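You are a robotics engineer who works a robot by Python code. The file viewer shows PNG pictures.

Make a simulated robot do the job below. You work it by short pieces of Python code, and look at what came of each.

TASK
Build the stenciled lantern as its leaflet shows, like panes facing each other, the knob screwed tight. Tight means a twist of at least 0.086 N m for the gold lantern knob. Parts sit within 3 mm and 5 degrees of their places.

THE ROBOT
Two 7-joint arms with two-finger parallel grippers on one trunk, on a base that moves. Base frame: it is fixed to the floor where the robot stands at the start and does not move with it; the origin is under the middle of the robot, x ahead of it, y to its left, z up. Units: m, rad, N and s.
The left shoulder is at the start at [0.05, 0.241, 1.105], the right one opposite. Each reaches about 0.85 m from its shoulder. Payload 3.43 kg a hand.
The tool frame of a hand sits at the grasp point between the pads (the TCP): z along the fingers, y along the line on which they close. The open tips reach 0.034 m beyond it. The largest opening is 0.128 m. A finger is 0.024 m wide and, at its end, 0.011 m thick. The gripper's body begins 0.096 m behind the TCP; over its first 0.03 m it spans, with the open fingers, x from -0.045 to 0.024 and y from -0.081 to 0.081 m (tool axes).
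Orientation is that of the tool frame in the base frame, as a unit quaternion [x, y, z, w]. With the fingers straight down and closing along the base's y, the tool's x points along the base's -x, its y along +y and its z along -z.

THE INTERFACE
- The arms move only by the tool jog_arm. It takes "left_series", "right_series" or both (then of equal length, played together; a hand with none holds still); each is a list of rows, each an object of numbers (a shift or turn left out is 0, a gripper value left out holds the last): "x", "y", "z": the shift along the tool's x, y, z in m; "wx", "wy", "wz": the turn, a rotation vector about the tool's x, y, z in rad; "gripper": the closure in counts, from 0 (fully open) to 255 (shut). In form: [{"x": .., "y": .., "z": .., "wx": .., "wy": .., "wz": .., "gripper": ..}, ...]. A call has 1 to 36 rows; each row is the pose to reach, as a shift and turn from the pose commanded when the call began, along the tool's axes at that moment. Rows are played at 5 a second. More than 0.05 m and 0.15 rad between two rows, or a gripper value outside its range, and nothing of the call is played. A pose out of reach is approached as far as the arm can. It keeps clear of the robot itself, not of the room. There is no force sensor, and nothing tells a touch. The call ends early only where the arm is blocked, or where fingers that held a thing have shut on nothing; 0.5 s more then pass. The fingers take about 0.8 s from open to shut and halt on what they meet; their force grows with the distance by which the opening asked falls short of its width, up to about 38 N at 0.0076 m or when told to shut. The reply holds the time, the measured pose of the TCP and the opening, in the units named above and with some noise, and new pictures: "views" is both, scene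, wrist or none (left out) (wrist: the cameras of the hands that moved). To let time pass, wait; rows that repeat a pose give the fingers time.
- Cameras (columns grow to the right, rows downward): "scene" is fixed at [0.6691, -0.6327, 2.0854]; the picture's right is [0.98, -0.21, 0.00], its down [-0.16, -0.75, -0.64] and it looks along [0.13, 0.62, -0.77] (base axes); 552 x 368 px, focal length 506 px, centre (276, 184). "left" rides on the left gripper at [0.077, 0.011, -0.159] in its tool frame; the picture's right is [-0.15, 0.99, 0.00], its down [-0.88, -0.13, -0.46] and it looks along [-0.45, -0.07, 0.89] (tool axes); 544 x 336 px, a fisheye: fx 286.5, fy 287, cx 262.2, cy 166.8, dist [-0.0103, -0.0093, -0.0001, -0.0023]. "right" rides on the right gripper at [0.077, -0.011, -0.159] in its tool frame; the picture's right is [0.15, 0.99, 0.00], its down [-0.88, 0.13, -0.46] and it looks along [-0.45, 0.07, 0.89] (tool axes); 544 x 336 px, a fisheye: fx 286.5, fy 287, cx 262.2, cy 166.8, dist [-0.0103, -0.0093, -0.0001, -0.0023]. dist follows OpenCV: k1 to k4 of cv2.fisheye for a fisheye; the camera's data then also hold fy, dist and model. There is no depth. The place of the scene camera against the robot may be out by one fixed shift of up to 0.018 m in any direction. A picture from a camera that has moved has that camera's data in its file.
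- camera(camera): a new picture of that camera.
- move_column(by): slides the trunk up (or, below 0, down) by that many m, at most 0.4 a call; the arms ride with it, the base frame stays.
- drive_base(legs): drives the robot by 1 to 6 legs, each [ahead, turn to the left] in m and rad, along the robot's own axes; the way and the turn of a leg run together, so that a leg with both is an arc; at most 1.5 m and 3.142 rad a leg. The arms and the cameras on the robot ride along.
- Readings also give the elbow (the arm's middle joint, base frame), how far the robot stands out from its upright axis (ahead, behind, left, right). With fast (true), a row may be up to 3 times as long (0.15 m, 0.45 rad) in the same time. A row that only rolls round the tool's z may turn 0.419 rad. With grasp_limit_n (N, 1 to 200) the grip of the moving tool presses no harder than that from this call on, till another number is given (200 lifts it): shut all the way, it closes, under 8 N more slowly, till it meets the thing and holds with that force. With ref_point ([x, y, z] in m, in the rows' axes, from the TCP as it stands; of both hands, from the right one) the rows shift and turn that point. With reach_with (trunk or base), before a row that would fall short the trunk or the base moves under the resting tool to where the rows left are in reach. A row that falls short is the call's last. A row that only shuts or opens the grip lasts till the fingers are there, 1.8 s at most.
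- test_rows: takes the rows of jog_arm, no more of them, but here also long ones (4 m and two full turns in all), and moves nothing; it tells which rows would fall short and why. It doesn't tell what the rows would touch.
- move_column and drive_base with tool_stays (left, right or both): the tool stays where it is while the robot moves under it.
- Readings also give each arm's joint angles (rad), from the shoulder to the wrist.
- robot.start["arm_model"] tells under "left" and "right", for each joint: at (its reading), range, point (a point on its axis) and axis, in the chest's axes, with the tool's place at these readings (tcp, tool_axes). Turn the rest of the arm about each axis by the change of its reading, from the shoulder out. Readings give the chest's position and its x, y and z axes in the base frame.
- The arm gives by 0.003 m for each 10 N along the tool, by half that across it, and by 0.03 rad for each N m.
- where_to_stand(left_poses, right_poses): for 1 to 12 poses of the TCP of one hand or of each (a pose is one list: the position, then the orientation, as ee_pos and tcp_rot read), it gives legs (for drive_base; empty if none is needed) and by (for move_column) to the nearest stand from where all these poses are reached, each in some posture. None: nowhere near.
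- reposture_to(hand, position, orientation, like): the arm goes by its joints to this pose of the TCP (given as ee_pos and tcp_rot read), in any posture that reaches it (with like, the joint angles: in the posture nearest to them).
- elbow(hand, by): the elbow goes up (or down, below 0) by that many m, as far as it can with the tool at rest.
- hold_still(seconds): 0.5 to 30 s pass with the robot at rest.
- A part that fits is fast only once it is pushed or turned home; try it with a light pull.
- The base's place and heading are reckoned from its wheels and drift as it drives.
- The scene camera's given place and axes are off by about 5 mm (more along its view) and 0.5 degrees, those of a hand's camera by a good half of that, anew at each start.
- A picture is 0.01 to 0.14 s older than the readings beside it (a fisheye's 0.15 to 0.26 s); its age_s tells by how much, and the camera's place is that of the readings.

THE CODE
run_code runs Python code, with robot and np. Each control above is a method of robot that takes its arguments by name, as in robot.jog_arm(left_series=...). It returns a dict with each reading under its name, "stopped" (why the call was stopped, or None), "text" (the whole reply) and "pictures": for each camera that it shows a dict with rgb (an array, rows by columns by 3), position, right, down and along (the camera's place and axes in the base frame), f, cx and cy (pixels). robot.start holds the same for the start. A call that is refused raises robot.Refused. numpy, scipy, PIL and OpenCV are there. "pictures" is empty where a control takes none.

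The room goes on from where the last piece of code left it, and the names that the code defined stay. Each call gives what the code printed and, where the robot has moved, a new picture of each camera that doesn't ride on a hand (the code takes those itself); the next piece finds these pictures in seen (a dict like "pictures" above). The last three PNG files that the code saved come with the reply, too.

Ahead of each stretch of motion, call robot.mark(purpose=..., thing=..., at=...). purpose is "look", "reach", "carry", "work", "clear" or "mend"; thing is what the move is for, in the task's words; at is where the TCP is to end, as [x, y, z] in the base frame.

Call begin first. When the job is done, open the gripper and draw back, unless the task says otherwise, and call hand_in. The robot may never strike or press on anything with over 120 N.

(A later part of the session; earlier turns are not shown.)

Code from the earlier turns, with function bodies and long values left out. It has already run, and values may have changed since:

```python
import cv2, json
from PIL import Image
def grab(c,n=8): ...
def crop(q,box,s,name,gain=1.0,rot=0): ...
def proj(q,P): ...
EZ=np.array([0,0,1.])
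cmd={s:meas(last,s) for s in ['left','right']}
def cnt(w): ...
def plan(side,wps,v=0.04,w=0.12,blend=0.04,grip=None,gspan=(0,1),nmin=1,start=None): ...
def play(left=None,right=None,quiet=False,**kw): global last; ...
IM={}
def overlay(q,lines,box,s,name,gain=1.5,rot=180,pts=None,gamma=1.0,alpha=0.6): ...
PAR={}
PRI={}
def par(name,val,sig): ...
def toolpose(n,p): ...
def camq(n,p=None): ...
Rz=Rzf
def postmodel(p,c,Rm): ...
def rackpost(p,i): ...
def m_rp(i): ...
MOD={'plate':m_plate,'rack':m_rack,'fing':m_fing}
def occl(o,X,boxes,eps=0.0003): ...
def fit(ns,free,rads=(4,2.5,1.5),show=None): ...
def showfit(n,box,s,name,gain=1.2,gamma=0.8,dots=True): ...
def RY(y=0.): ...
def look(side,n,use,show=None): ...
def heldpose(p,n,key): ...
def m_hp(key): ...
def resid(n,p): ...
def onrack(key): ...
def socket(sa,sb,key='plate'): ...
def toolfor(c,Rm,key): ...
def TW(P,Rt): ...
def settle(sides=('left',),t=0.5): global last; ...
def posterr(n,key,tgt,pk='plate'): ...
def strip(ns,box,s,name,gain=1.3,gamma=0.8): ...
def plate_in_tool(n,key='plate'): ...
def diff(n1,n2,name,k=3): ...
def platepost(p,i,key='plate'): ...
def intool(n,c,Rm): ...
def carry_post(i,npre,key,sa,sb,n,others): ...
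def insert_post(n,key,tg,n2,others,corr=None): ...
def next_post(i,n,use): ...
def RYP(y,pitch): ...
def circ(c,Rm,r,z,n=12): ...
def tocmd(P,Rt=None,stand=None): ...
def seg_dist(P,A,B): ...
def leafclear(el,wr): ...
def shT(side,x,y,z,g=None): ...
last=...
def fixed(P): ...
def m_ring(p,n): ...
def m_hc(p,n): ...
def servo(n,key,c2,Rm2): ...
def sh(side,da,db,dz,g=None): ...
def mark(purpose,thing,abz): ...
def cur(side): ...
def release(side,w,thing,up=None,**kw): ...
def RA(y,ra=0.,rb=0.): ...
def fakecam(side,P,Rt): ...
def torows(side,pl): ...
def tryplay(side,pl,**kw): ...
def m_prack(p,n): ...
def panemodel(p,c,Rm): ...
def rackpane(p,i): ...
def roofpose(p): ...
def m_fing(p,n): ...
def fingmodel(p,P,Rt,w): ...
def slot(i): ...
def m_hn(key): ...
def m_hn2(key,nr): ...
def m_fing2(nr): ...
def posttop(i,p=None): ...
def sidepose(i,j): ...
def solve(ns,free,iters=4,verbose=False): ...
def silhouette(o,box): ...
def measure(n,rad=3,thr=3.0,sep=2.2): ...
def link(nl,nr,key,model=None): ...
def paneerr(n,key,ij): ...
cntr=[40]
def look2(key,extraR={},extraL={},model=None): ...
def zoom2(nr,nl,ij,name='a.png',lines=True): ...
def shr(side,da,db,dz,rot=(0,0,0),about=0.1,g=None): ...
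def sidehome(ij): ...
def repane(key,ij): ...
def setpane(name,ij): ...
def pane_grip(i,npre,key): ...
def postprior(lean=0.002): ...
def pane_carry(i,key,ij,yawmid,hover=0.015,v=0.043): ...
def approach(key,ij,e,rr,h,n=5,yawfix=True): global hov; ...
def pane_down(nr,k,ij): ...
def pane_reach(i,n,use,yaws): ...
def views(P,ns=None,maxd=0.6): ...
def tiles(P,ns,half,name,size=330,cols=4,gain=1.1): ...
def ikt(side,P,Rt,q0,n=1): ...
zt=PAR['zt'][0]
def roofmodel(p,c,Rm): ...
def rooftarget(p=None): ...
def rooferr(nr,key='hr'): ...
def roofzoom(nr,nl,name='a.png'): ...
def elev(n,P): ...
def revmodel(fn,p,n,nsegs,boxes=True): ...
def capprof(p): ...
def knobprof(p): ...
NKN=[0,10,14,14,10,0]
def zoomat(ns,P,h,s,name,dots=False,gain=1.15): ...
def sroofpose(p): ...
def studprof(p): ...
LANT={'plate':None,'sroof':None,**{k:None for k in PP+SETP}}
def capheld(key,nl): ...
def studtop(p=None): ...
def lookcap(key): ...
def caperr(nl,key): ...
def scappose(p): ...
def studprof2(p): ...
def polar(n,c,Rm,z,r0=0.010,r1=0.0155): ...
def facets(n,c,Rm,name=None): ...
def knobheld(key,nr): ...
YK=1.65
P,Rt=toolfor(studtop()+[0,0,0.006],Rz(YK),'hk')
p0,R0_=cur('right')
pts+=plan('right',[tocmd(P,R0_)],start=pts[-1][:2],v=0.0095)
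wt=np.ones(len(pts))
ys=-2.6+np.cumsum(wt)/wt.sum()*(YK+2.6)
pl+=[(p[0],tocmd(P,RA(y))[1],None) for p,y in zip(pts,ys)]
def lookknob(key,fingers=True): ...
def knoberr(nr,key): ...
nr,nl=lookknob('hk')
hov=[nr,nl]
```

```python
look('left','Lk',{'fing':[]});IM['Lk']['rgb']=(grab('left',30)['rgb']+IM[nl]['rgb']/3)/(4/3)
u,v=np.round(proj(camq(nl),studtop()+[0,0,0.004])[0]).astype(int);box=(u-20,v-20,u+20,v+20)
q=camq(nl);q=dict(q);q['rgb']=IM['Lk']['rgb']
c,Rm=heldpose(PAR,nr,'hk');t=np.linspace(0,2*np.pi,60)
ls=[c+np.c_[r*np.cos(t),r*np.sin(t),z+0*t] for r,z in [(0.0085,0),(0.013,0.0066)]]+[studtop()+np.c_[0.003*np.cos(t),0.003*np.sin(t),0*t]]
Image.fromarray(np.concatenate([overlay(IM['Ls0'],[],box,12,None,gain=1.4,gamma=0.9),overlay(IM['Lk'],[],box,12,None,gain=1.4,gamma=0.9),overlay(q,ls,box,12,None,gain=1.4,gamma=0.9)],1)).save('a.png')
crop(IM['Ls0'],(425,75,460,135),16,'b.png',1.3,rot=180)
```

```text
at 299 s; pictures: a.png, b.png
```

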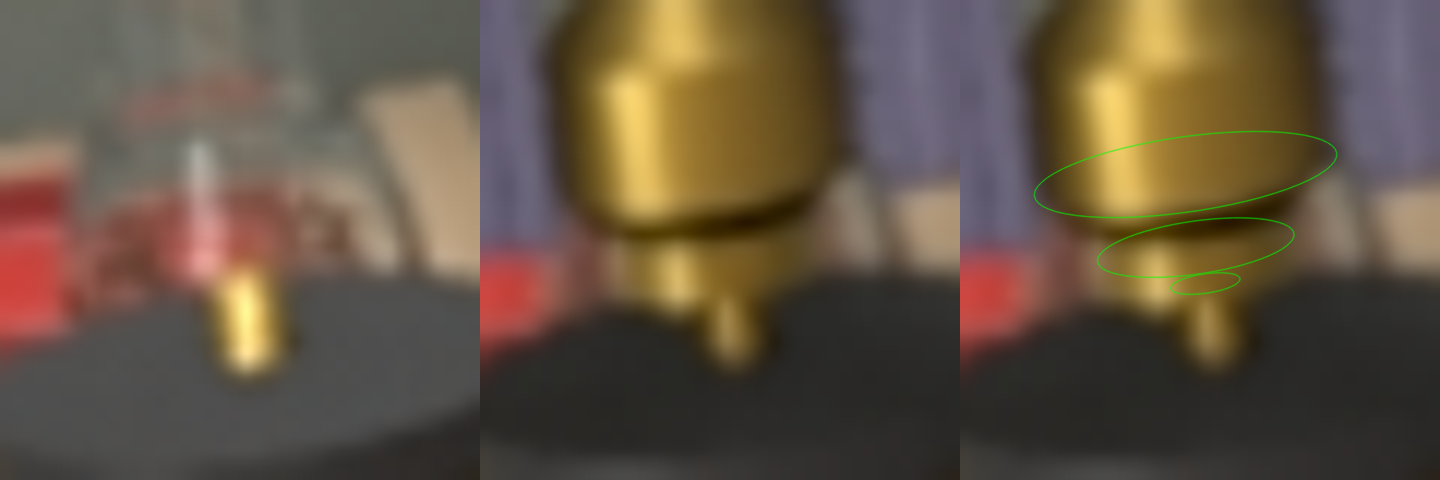

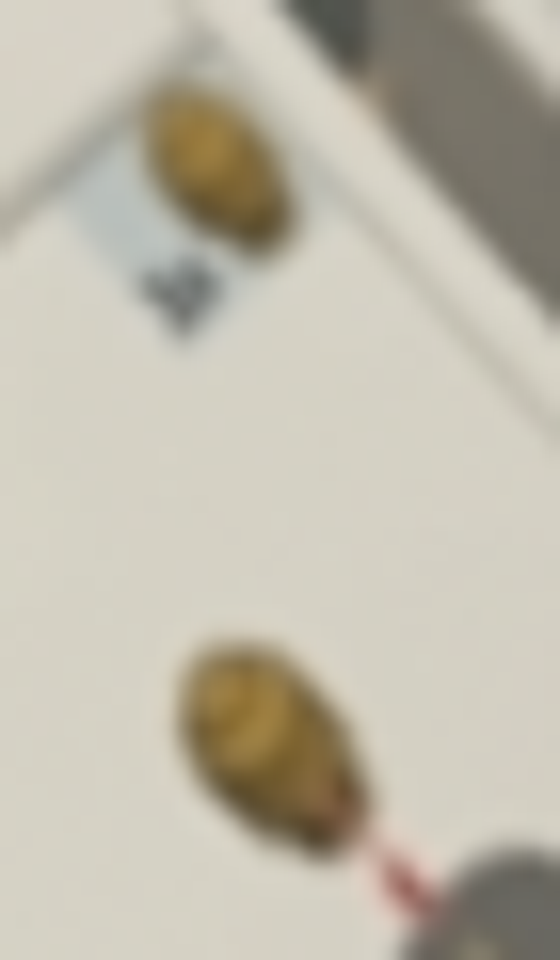

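```python
par('knob_d',[0.0083,0.0086,0.013,0.0206,0.0078,0.0267],np.array([.001,.001,.0003,.001,.0005,.001]))
def knobprof(p):
    r0,z0,r,z1,r2,z2=p['knob_d'];return [(0,0),(r0,0),(r0,z0-0.003),(r,z0),(r,z1),(r2,z2),(0,z2)]
NKN[:]=[0,10,0,14,14,10,0]
PAR['hk'][2]+=0.002;PRI['hk']=(PAR['hk'].copy(),np.array([.0005,.0003,.001,.004,.01,.0001]))
fit(hov,['hk','sroof','knob_d'],rads=(2,1.5));e=knoberr(nr,'hk')
mark('work','gold lantern knob',cur('right')[0]-np.array([0,0,0.011]))
play(right=[sh('right',-e[0],-e[1],-z) for z in (0.4,1.3,2.3,3.3,4.0)],quiet=True);settle(['right'])
def reknob(key,s=8,name='a.png'):
    new='hk_%d'%(cntr[0]+1);par(new,PAR[key].copy(),np.array([.001,.0003,.002,.004,.02,.0001]));MOD[new]=knobheld(new,None)
    nr,nl=lookknob(new);fit([nr,nl],[new,'sroof'],rads=(4,2.5,1.5));e=knoberr(nr,new)
    zoomat([nl,nr],studtop()+[0,0,0.005],42,s,name,True,gain=1.3);return new,nr,nl,e
k,nr,nl,e=reknob('hk')
```

```text
hk [-0.5  -0.11 40.1   3.33 -6.54  0.  ] +- [0.21 0.11 0.3  3.54 7.52 0.1 ]
sroof [697.24 -96.28 913.21  -2.41  -1.93 -23.86] +- [0.1  0.25 0.15 1.29 1.2  1.27]
knob_d [ 9.55  8.67 13.06 20.55  7.91 26.63] +- [0.33 0.33 0.1  0.33 0.06 0.31]
R69 223 med px 0.101 [ 0.1 -0.9  0.   0.2  0.1  0.5]
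L69 359 med px 0.101 [-0.  -1.8 -0.6  0.2  0.1  0.5]
knob bottom - stud top [ 0.37 -0.12  1.24] axis [  -2.8   -2.8 1000. ]
right t 300.8 stopped None abz [ 0.689  -0.0842  1.0077] err mm [ 0.9  1.5 -1.1] rot err mrad [-4.5  0.1 -9.7] grip 0.0259 
   q [1.564, 0.14, -1.435, 1.482, -1.59, 1.709, -2.773] elbow [ 0.8083 -0.3559  1.2035] chest z 1.2036
hk_70 [-0.38 -0.14 39.97  3.99 -4.37  0.  ] +- [ 0.29  0.11  0.19  3.57 10.36  0.1 ]
sroof [698.16 -96.14 913.31  -1.97  -2.42 -25.58] +- [0.1  0.24 0.15 1.27 1.18 1.25]
R70 221 med px 0.091 [ 0.2 -1.  -0.8 -0.3  0.2  0.6]
L70 364 med px 0.108 [-0.1 -1.8 -0.5  0.4 -0.5  0.5]
knob bottom - stud top [-0.01 -0.06 -2.56] axis [  -3.6    0.2 1000. ]
at 301 s; pictures: scene, a.png
```

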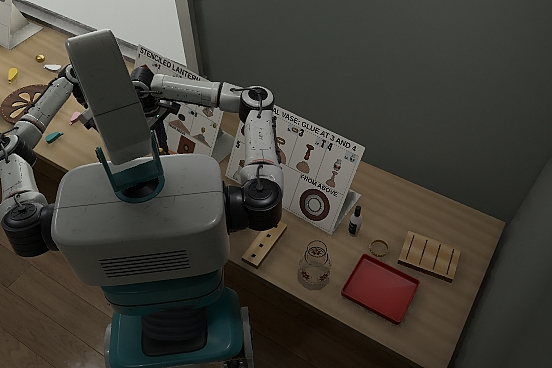

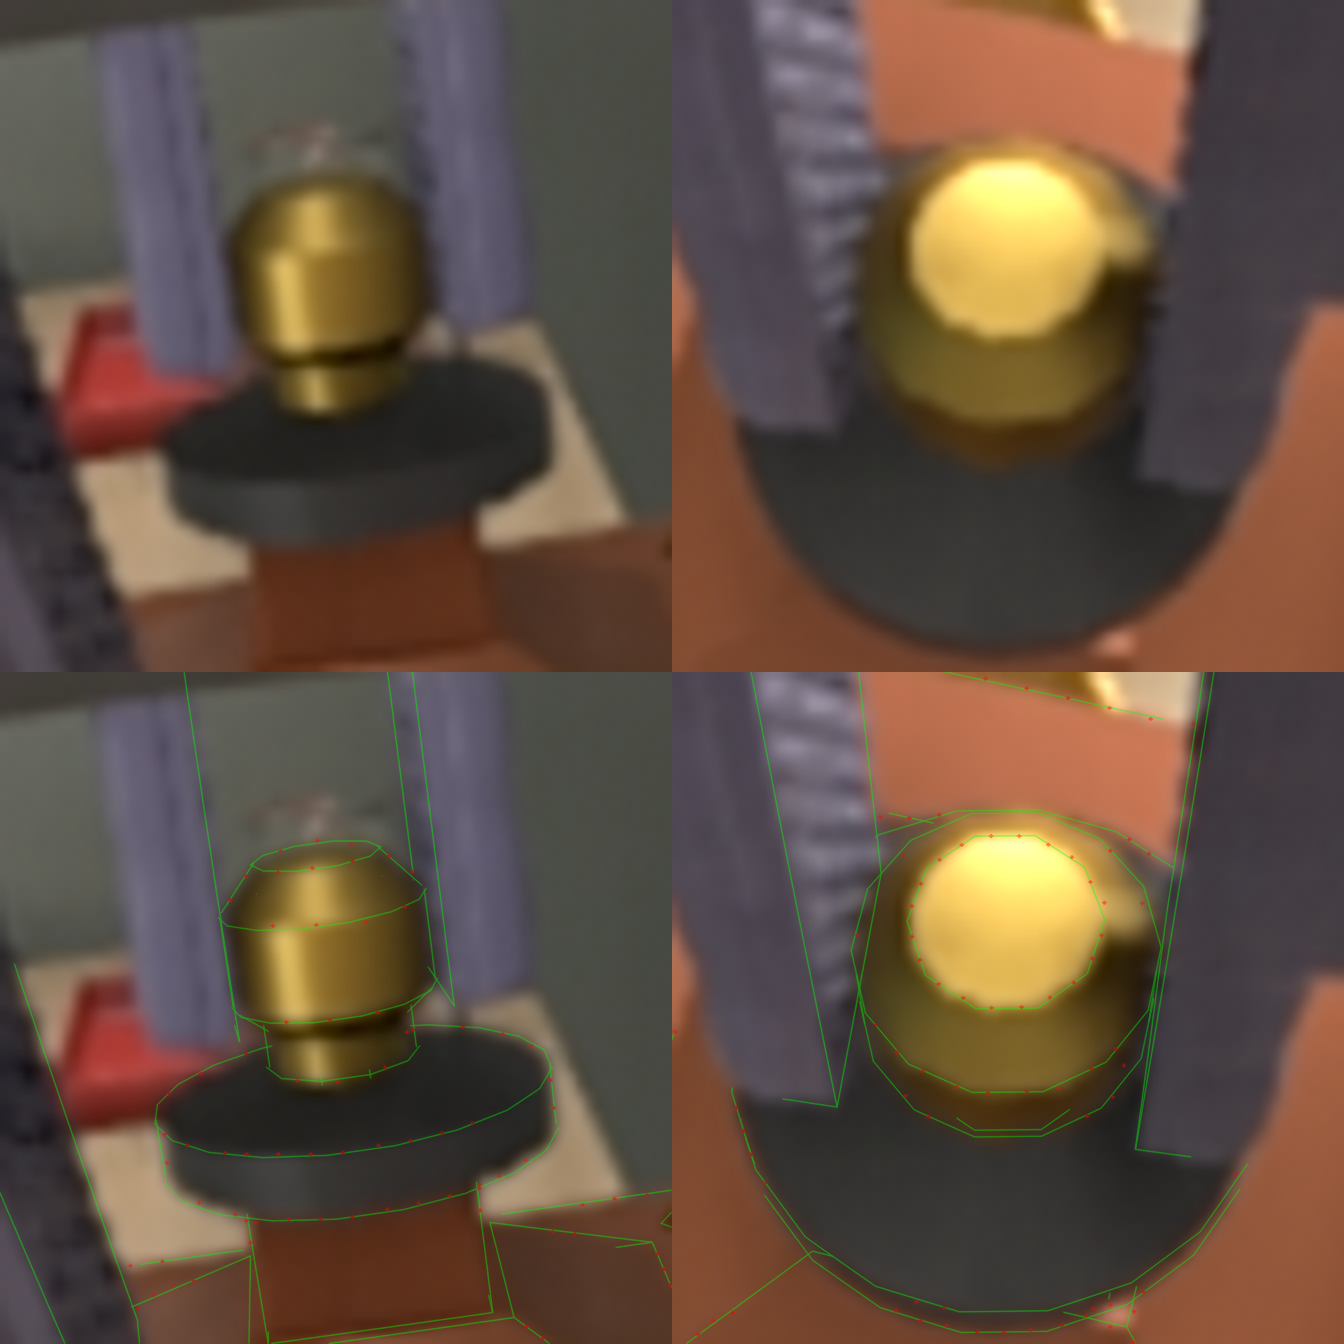

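```python
def roll(ang,dz=0.0,pre=0.0,w=0.3,g=None):
    """clockwise seen from above = +z of the tool; dz, pre in mm downward"""
    Pc,Rc=cmd['right'];n=max(2,int(np.ceil(abs(ang)/w+1)));wt=np.ones(n)
    if n>2: wt[0]=wt[-1]=0.5
    f=np.cumsum(wt)/wt.sum()
    return [(Pc-EZ*1e-3*(dz*x+pre*min(1,(i+1)/2)),Rc@Rz(ang*x),g) for i,x in enumerate(f)]
pl=roll(np.pi,dz=1.0,pre=1.5)
try:
    r=play(right=pl,quiet=True)
except robot.Refused as ex:
    print('refused',ex)
else:
    settle(['right']);k,nr,nl,e=reknob(k)
```

```text
right t 304.0 stopped None abz [ 0.6883 -0.0827  1.0061] err mm [ 0.2  2.9 -0.2] rot err mrad [-0.1 -4.5 -7.8] grip 0.0259 
   q [1.553, 0.141, -1.424, 1.484, -1.6, 1.712, 0.37] elbow [ 0.8094 -0.3552  1.2019] chest z 1.2036
hk_71 [ 0.24 -0.14 39.87  2.92 14.16  0.  ] +- [0.23 0.1  0.22 3.48 9.12 0.1 ]
sroof [697.83 -95.86 913.19  -1.11  -1.72 -32.84] +- [0.1  0.25 0.15 1.26 1.22 1.31]
R71 239 med px 0.121 [ 0.4 -1.3  0.1 -0.3 -0.1  1.5]
L71 365 med px 0.125 [-0.2 -2.1 -0.6  0.1 -1.1  1. ]
knob bottom - stud top [-0.04  0.44 -3.18] axis [ -0.  -13.9 999.9]
at 304 s; pictures: scene, a.png
```

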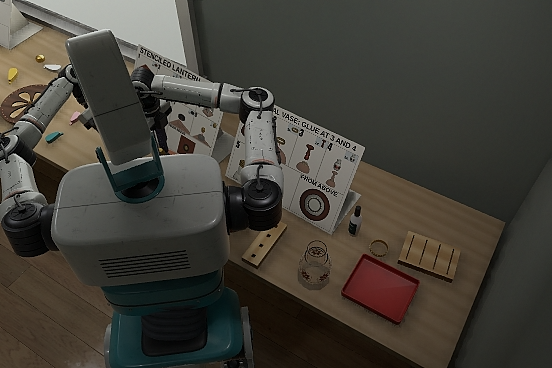

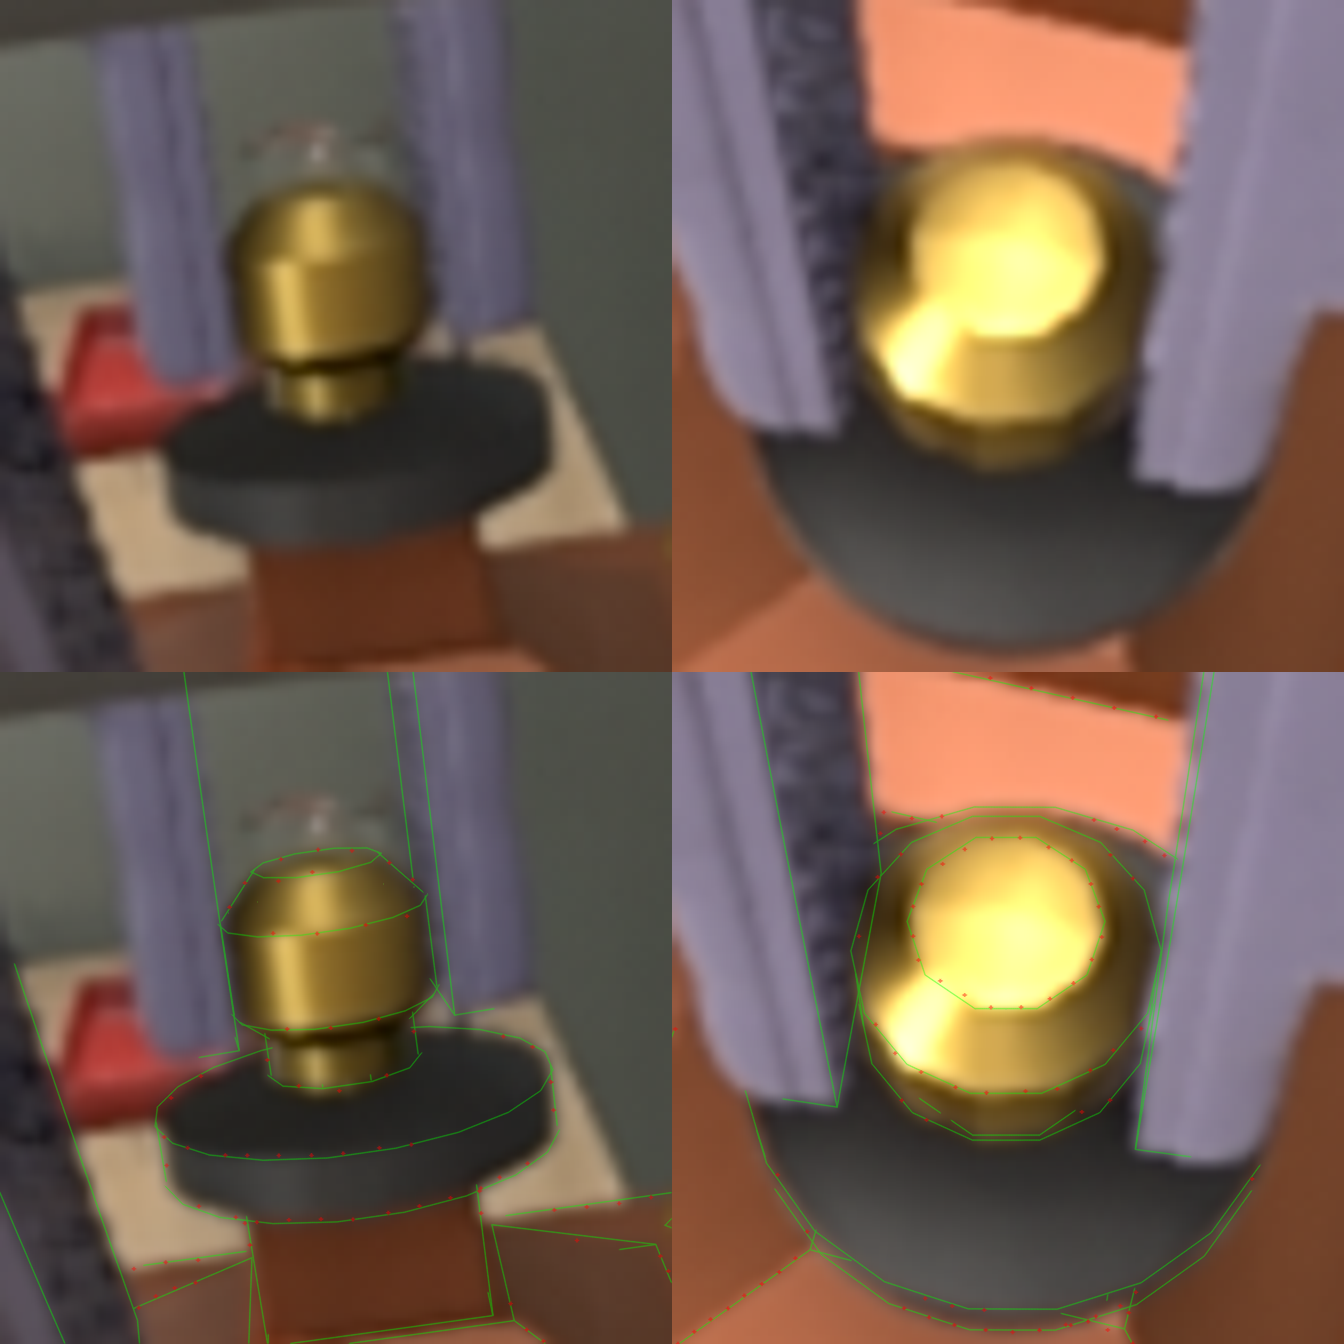

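```python
def roll(ang,dz=0.0,pre=0.0,w=0.3,g=None,da=0,db=0):
    Pc,Rc=cmd['right'];n=max(2,int(np.ceil(abs(ang)/w+1)));wt=np.ones(n)
    if n>2: wt[0]=wt[-1]=0.5
    f=np.cumsum(wt)/wt.sum()
    return [(sh('right',da*min(1,(i+1)/3),db*min(1,(i+1)/3),-(dz*x+pre*min(1,(i+1)/2)))[0],Rc@Rz(ang*x),g) for i,x in enumerate(f)]
r=play(right=roll(2.45,dz=0.6,db=-0.7),quiet=True)
settle(['right']);k,nr,nl,e=reknob(k)
```

```text
right t 306.8 stopped None abz [ 0.6882 -0.0828  1.0057] err mm [0.1 3.5 0. ] rot err mrad [ 0.  0. -6.] grip 0.0259 
   q [1.522, 0.136, -1.386, 1.485, -1.635, 1.745, 2.817] elbow [ 0.8089 -0.3555  1.1898] chest z 1.2035
hk_72 [ 0.04 -0.17 39.9   3.4  11.59  0.  ] +- [0.27 0.1  0.2  3.56 9.94 0.1 ]
sroof [697.82 -95.87 913.22  -1.35  -2.89 -31.86] +- [0.09 0.25 0.15 1.27 1.13 1.22]
R72 273 med px 0.105 [ 1.  -2.1  0.  -0.3  0.4  1.6]
L72 350 med px 0.115 [-0.  -2.  -0.6 -0.3 -0.7  0.9]
knob bottom - stud top [ 0.4  -0.26 -3.41] axis [-10.2   6.6 999.9]
at 307 s; pictures: scene, a.png
```

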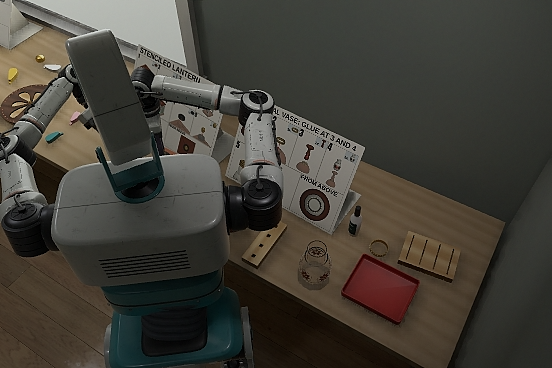

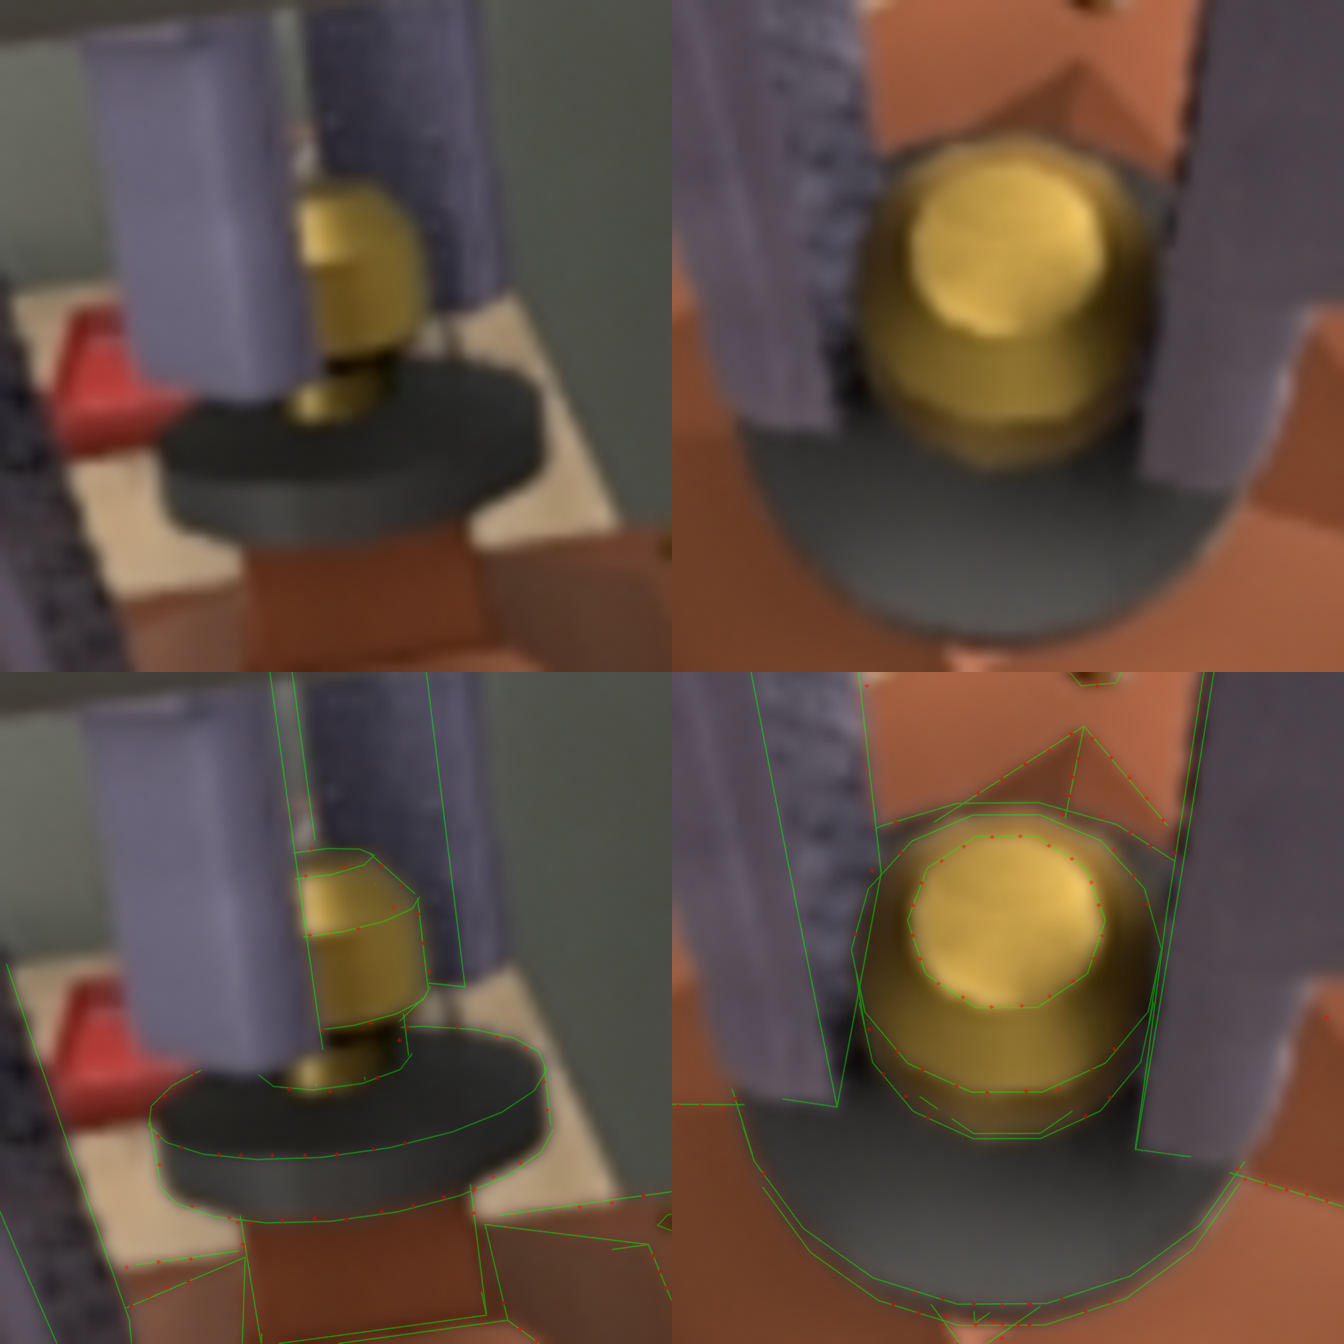

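```python
def rewind(ang=5.6,da=0,db=0,dz=0):
    P1=sh('right',da,db,dz)[0];Rc=cmd['right'][1]
    n=int(np.ceil(ang/0.41+1));wt=np.ones(n);wt[0]=wt[-1]=0.5;f=np.cumsum(wt)/wt.sum()
    pl=[(P1,Rc,None),(P1,Rc,cnt(0.036))]+[(P1,Rc@Rz(-ang*x),None) for x in f]
    play(right=pl,quiet=True)
par('sknob',[0,0,-0.0034],np.array([.0003,.0003,.003]))
def sknobpose(p): return studtop(p)+p['sknob'],sroofpose(p)[1]
MOD['sknob']=lambda p,n: revmodel(lambda p:(knobprof(p),*sknobpose(p)),p,n,NKN)
def lookfree(name='a.png'):
    cntr[0]+=1;nr,nl='R%d'%cntr[0],'L%d'%cntr[0]
    look('right',nr,{'fing':[],'sknob':None,**LANT});MOD['fing@'+nr]=m_fing2(nr)
    look('left',nl,{'fing':[],'sknob':None,'fing@'+nr:None,**LANT})
    for n in (nl,nr): PRI['d_'+n]=(np.zeros(6),np.r_[[0.0008]*3,[0.0015]*3])
    fit([nr,nl],['sknob','sroof'],rads=(4,2.5,1.5))
    P,Rt=toolpose(nr,PAR);c=sknobpose(PAR)[0];e=(P+Rt@np.array([0,-0.00015,0.0399])-c)*1e3;print('tool - knob',np.round(e,2))
    zoomat([nl,nr],studtop()+[0,0,0.005],42,8,name,True,gain=1.3);return nr,nl,e
rewind(5.6,0,2.3,1.0);settle(['right']);nr,nl,e=lookfree()
```

```text
right t 311.4 stopped None abz [ 0.6888 -0.0821  1.0056] err mm [ 0.8  1.9 -1.1] rot err mrad [ 0.   0.  -3.6] grip 0.0361 
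   q [1.573, 0.136, -1.452, 1.473, -1.58, 1.691, -2.787] elbow [ 0.8099 -0.3542  1.2048] chest z 1.2034
sknob [ 0.08 -0.19 -3.53] +- [0.1  0.11 0.12]
sroof [697.9  -95.78 913.24  -1.55  -2.09 -30.31] +- [0.09 0.25 0.15 1.24 1.12 1.25]
R73 237 med px 0.086 [ 0.1 -1.2 -0.9 -0.6  1.   1.1]
L73 409 med px 0.129 [-0.2 -1.9 -0.5  0.6 -1.   1.3]
tool - knob [-0.13  1.67 -0.99]
at 311 s; pictures: scene, a.png
```

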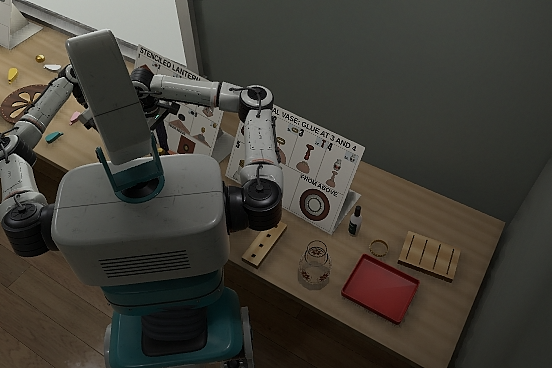

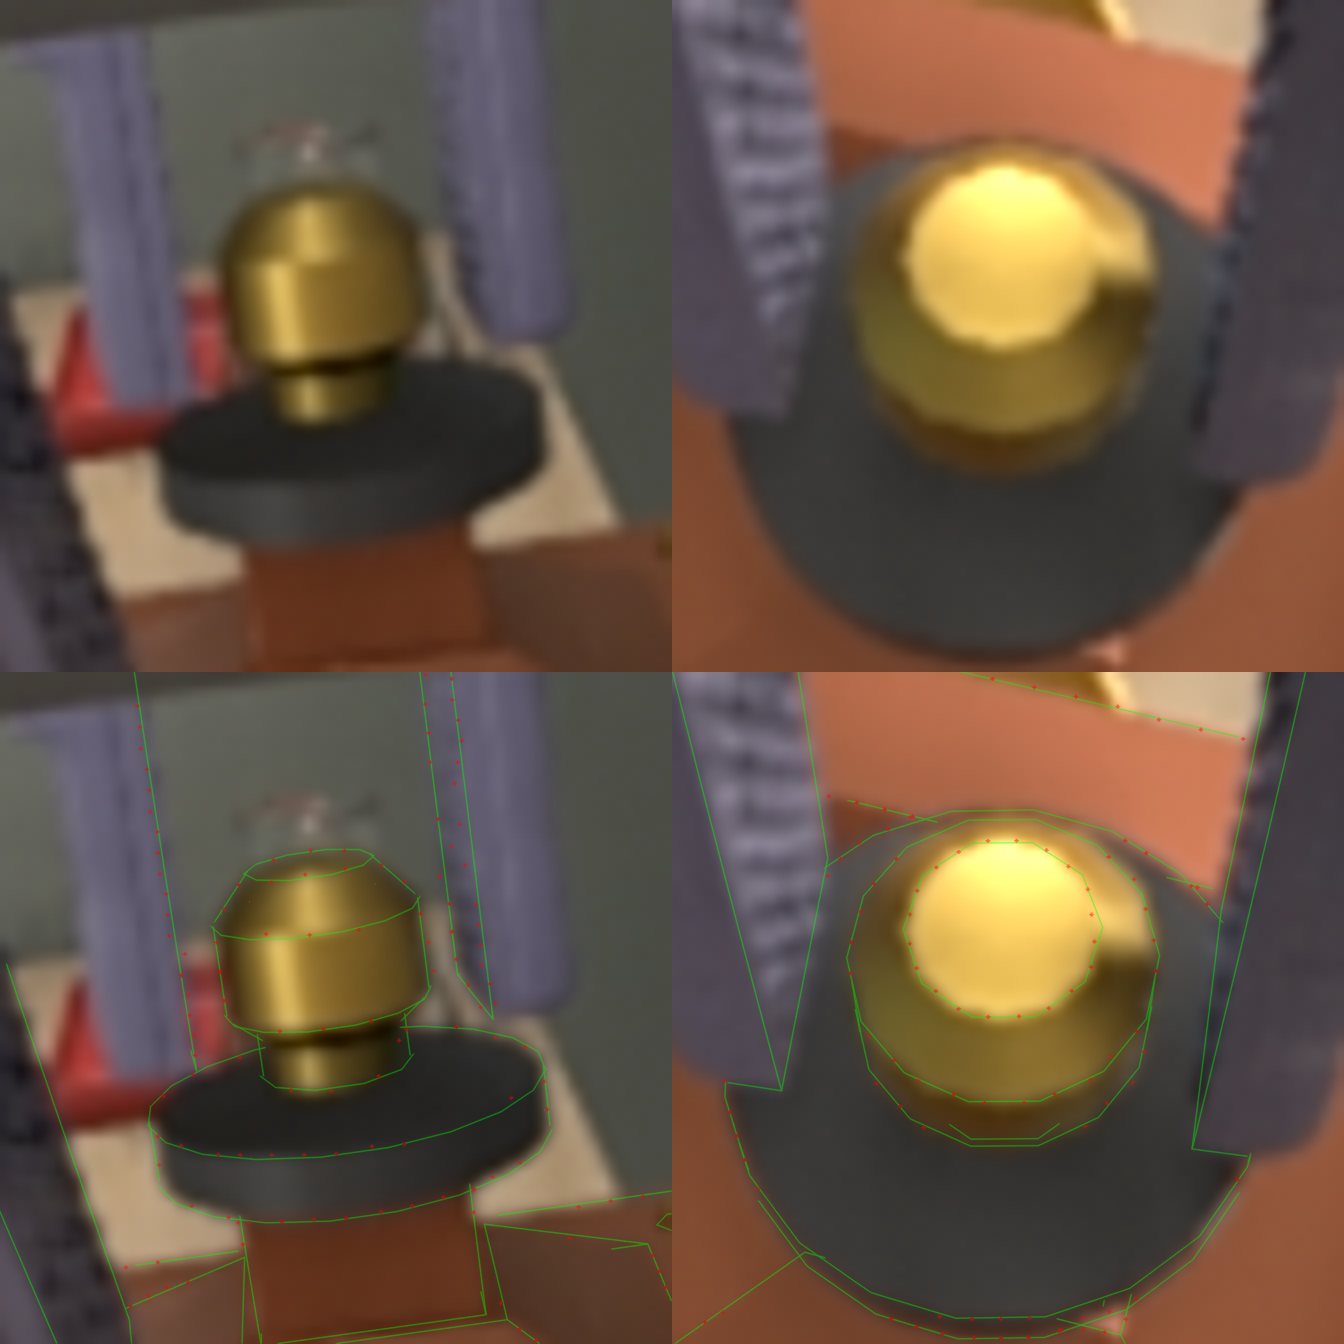

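```python
play(right=[sh('right',0.1,-1.7,0,cnt(0.031))],quiet=True);settle(['right']);nr,nl,e=lookfree()
```

```text
right t 312.7 stopped None abz [ 0.6893 -0.0855  1.0052] err mm [ 1.1  0.2 -1.5] rot err mrad [ 0.   0.  -3.6] grip 0.0306 
   q [1.573, 0.143, -1.452, 1.48, -1.58, 1.691, -2.786] elbow [ 0.8093 -0.3579  1.2048] chest z 1.2034
sknob [ 0.09 -0.17 -3.49] +- [0.11 0.11 0.12]
sroof [697.9  -95.87 913.18  -0.75  -1.87 -30.41] +- [0.09 0.25 0.15 1.26 1.15 1.26]
R74 232 med px 0.089 [ 0.6  0.2 -0.4 -0.9  1.3  0.7]
L74 401 med px 0.131 [-0.2 -2.  -0.5  1.1 -1.   1.2]
tool - knob [ 0.85 -0.01 -1.12]
at 313 s; pictures: scene, a.png
```

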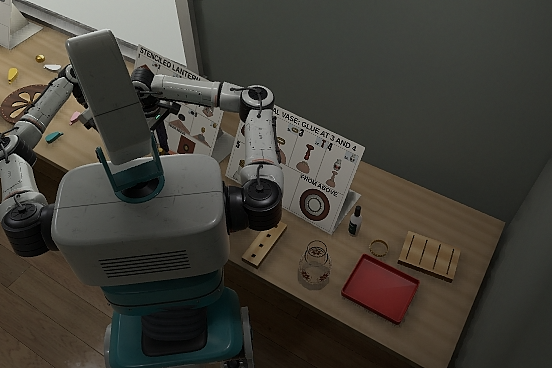

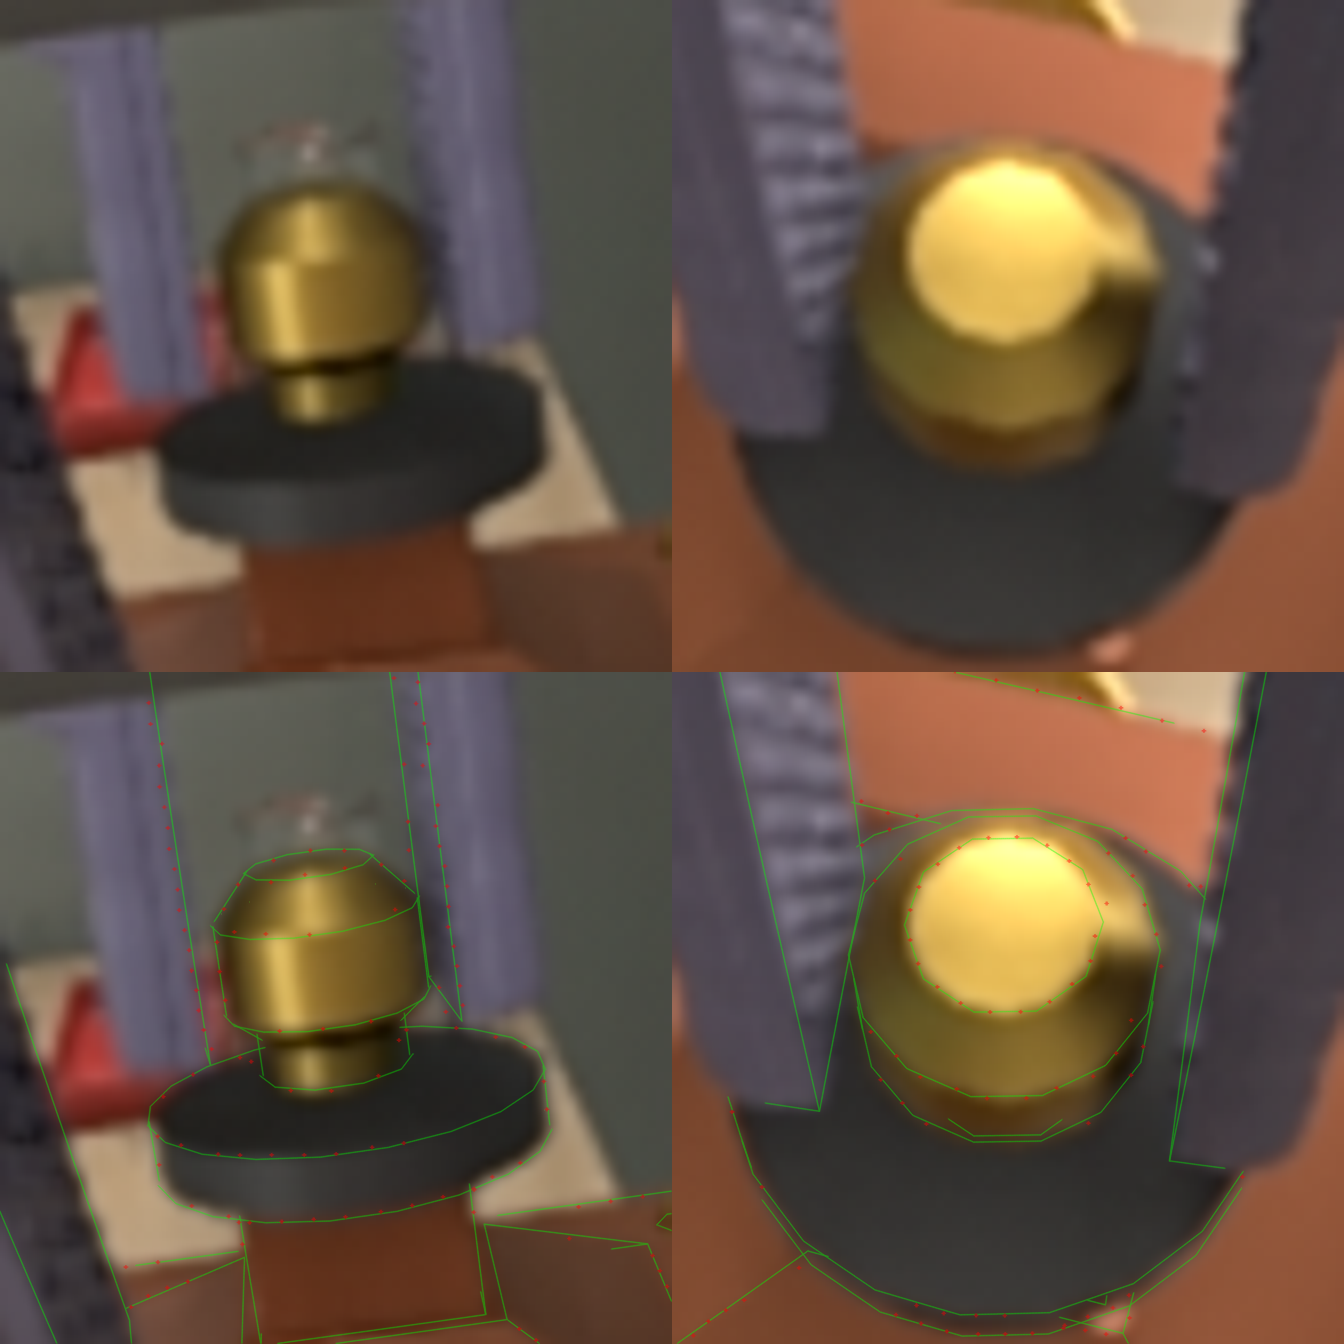

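```python
def stroke(ang=5.6,e=np.zeros(3),F=12,pre=0.6,w=0.35):
    P1=sh('right',-e[0],-e[1],-e[2])[0];Rc=cmd['right'][1];c0=cmd['right']
    cmd['right']=(P1,Rc);pl=roll(ang,dz=ang/6.28*1.0,pre=pre,w=w);cmd['right']=c0
    pre_=[(P1,Rc,None)] if np.abs(e).max()>0 else []
    r=play(right=pre_+[(P1,Rc,255)]+pl,grasp_limit_n=F)
    return r
stroke(e=np.array([0.6,0,0]))
rewind(5.6,0,0,0.6);settle(['right']);nr,nl,e=lookfree()
```

```text
right t 317.8 stopped None abz [ 0.688  -0.0846  1.0042] err mm [ 0.3  1.2 -1. ] rot err mrad [-1.4 -1.4 -4. ] grip 0.0256 
   q [1.531, 0.134, -1.4, 1.482, -1.625, 1.735, 2.813] elbow [ 0.8076 -0.3523  1.1942] chest z 1.2027
right t 322.8 stopped None abz [ 0.6889 -0.0847  1.0045] err mm [ 1.3  1.1 -1.3] rot err mrad [-0.9  1.8 -3.6] grip 0.0357 
   q [1.574, 0.143, -1.45, 1.478, -1.576, 1.691, -2.791] elbow [ 0.8098 -0.3588  1.2035] chest z 1.2027
sknob [-0.01 -0.14 -4.37] +- [0.11 0.11 0.12]
sroof [697.31 -95.66 913.13  -1.34  -1.83 -26.93] +- [0.09 0.24 0.15 1.26 1.15 1.25]
R75 232 med px 0.106 [ 0.4 -0.3 -0.  -0.6  1.   0.6]
L75 403 med px 0.121 [-0.3 -2.  -0.5  1.  -1.   1.3]
tool - knob [ 0.97 -0.13 -0.19]
at 323 s; pictures: scene, a.png
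```

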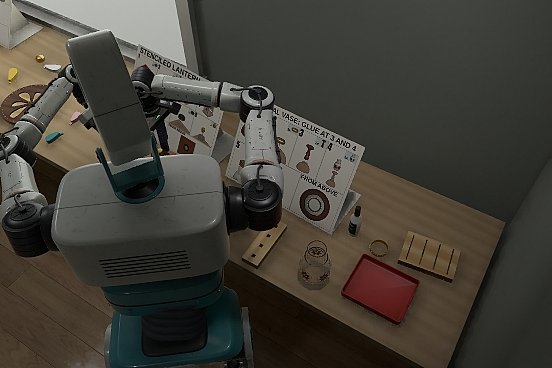

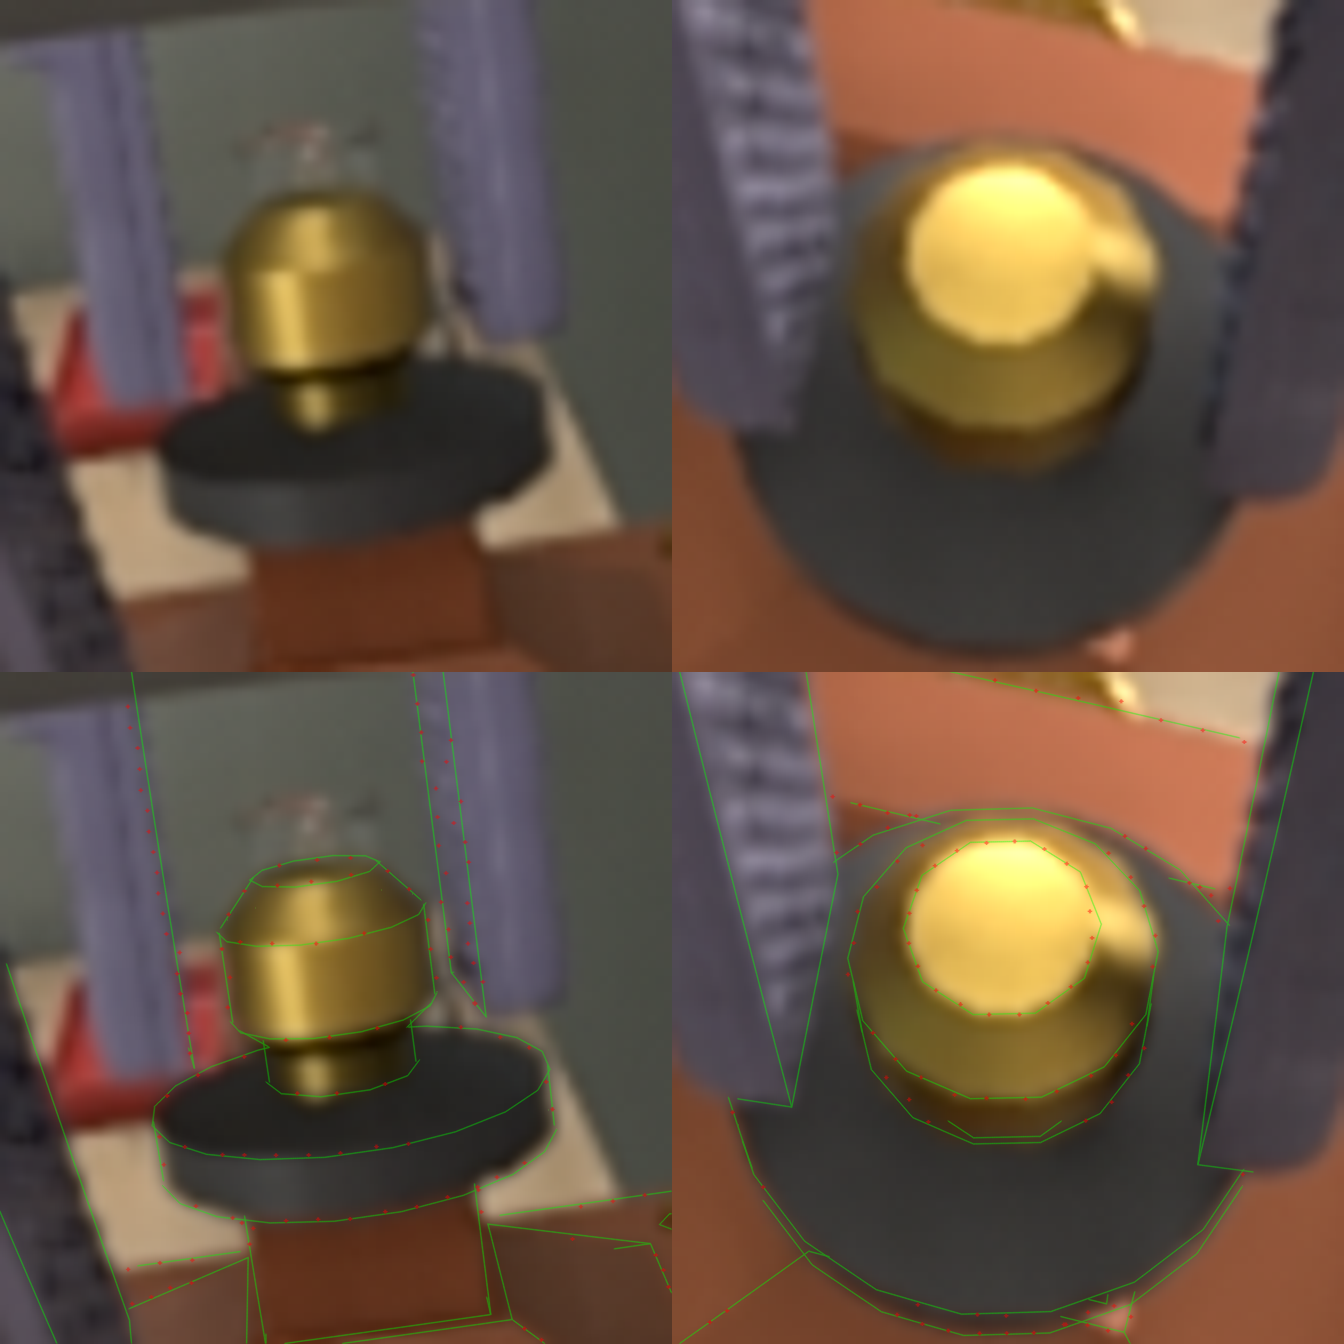

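```python
stroke()
rewind(5.6,0,0,0.6);settle(['right']);nr,nl,e=lookfree()
```

```text
right t 327.6 stopped None abz [ 0.6887 -0.0846  1.0035] err mm [ 1.1  1.2 -0.8] rot err mrad [ 2.8  2.8 -8. ] grip 0.0258 
   q [1.525, 0.14, -1.393, 1.489, -1.63, 1.735, 2.819] elbow [ 0.8097 -0.3556  1.1907] chest z 1.2027
right t 332.0 stopped None abz [ 0.6892 -0.0851  1.004 ] err mm [ 1.5  0.7 -0.9] rot err mrad [ 0.   0.  -3.6] grip 0.0353 
   q [1.573, 0.147, -1.454, 1.491, -1.58, 1.686, -2.782] elbow [ 0.8099 -0.359   1.202 ] chest z 1.2027
sknob [ 0.06 -0.13 -5.37] +- [0.11 0.11 0.12]
sroof [697.89 -95.96 913.18  -2.48  -1.69 -30.2 ] +- [0.09 0.24 0.15 1.25 1.15 1.24]
R76 233 med px 0.098 [-0.1 -0.6 -0.6  0.6  0.5  1.4]
L76 401 med px 0.122 [-0.4 -2.  -0.8  0.7 -1.3  1.1]
tool - knob [-0.16 -0.78 -0.67]
at 332 s; pictures: scene, a.png
```

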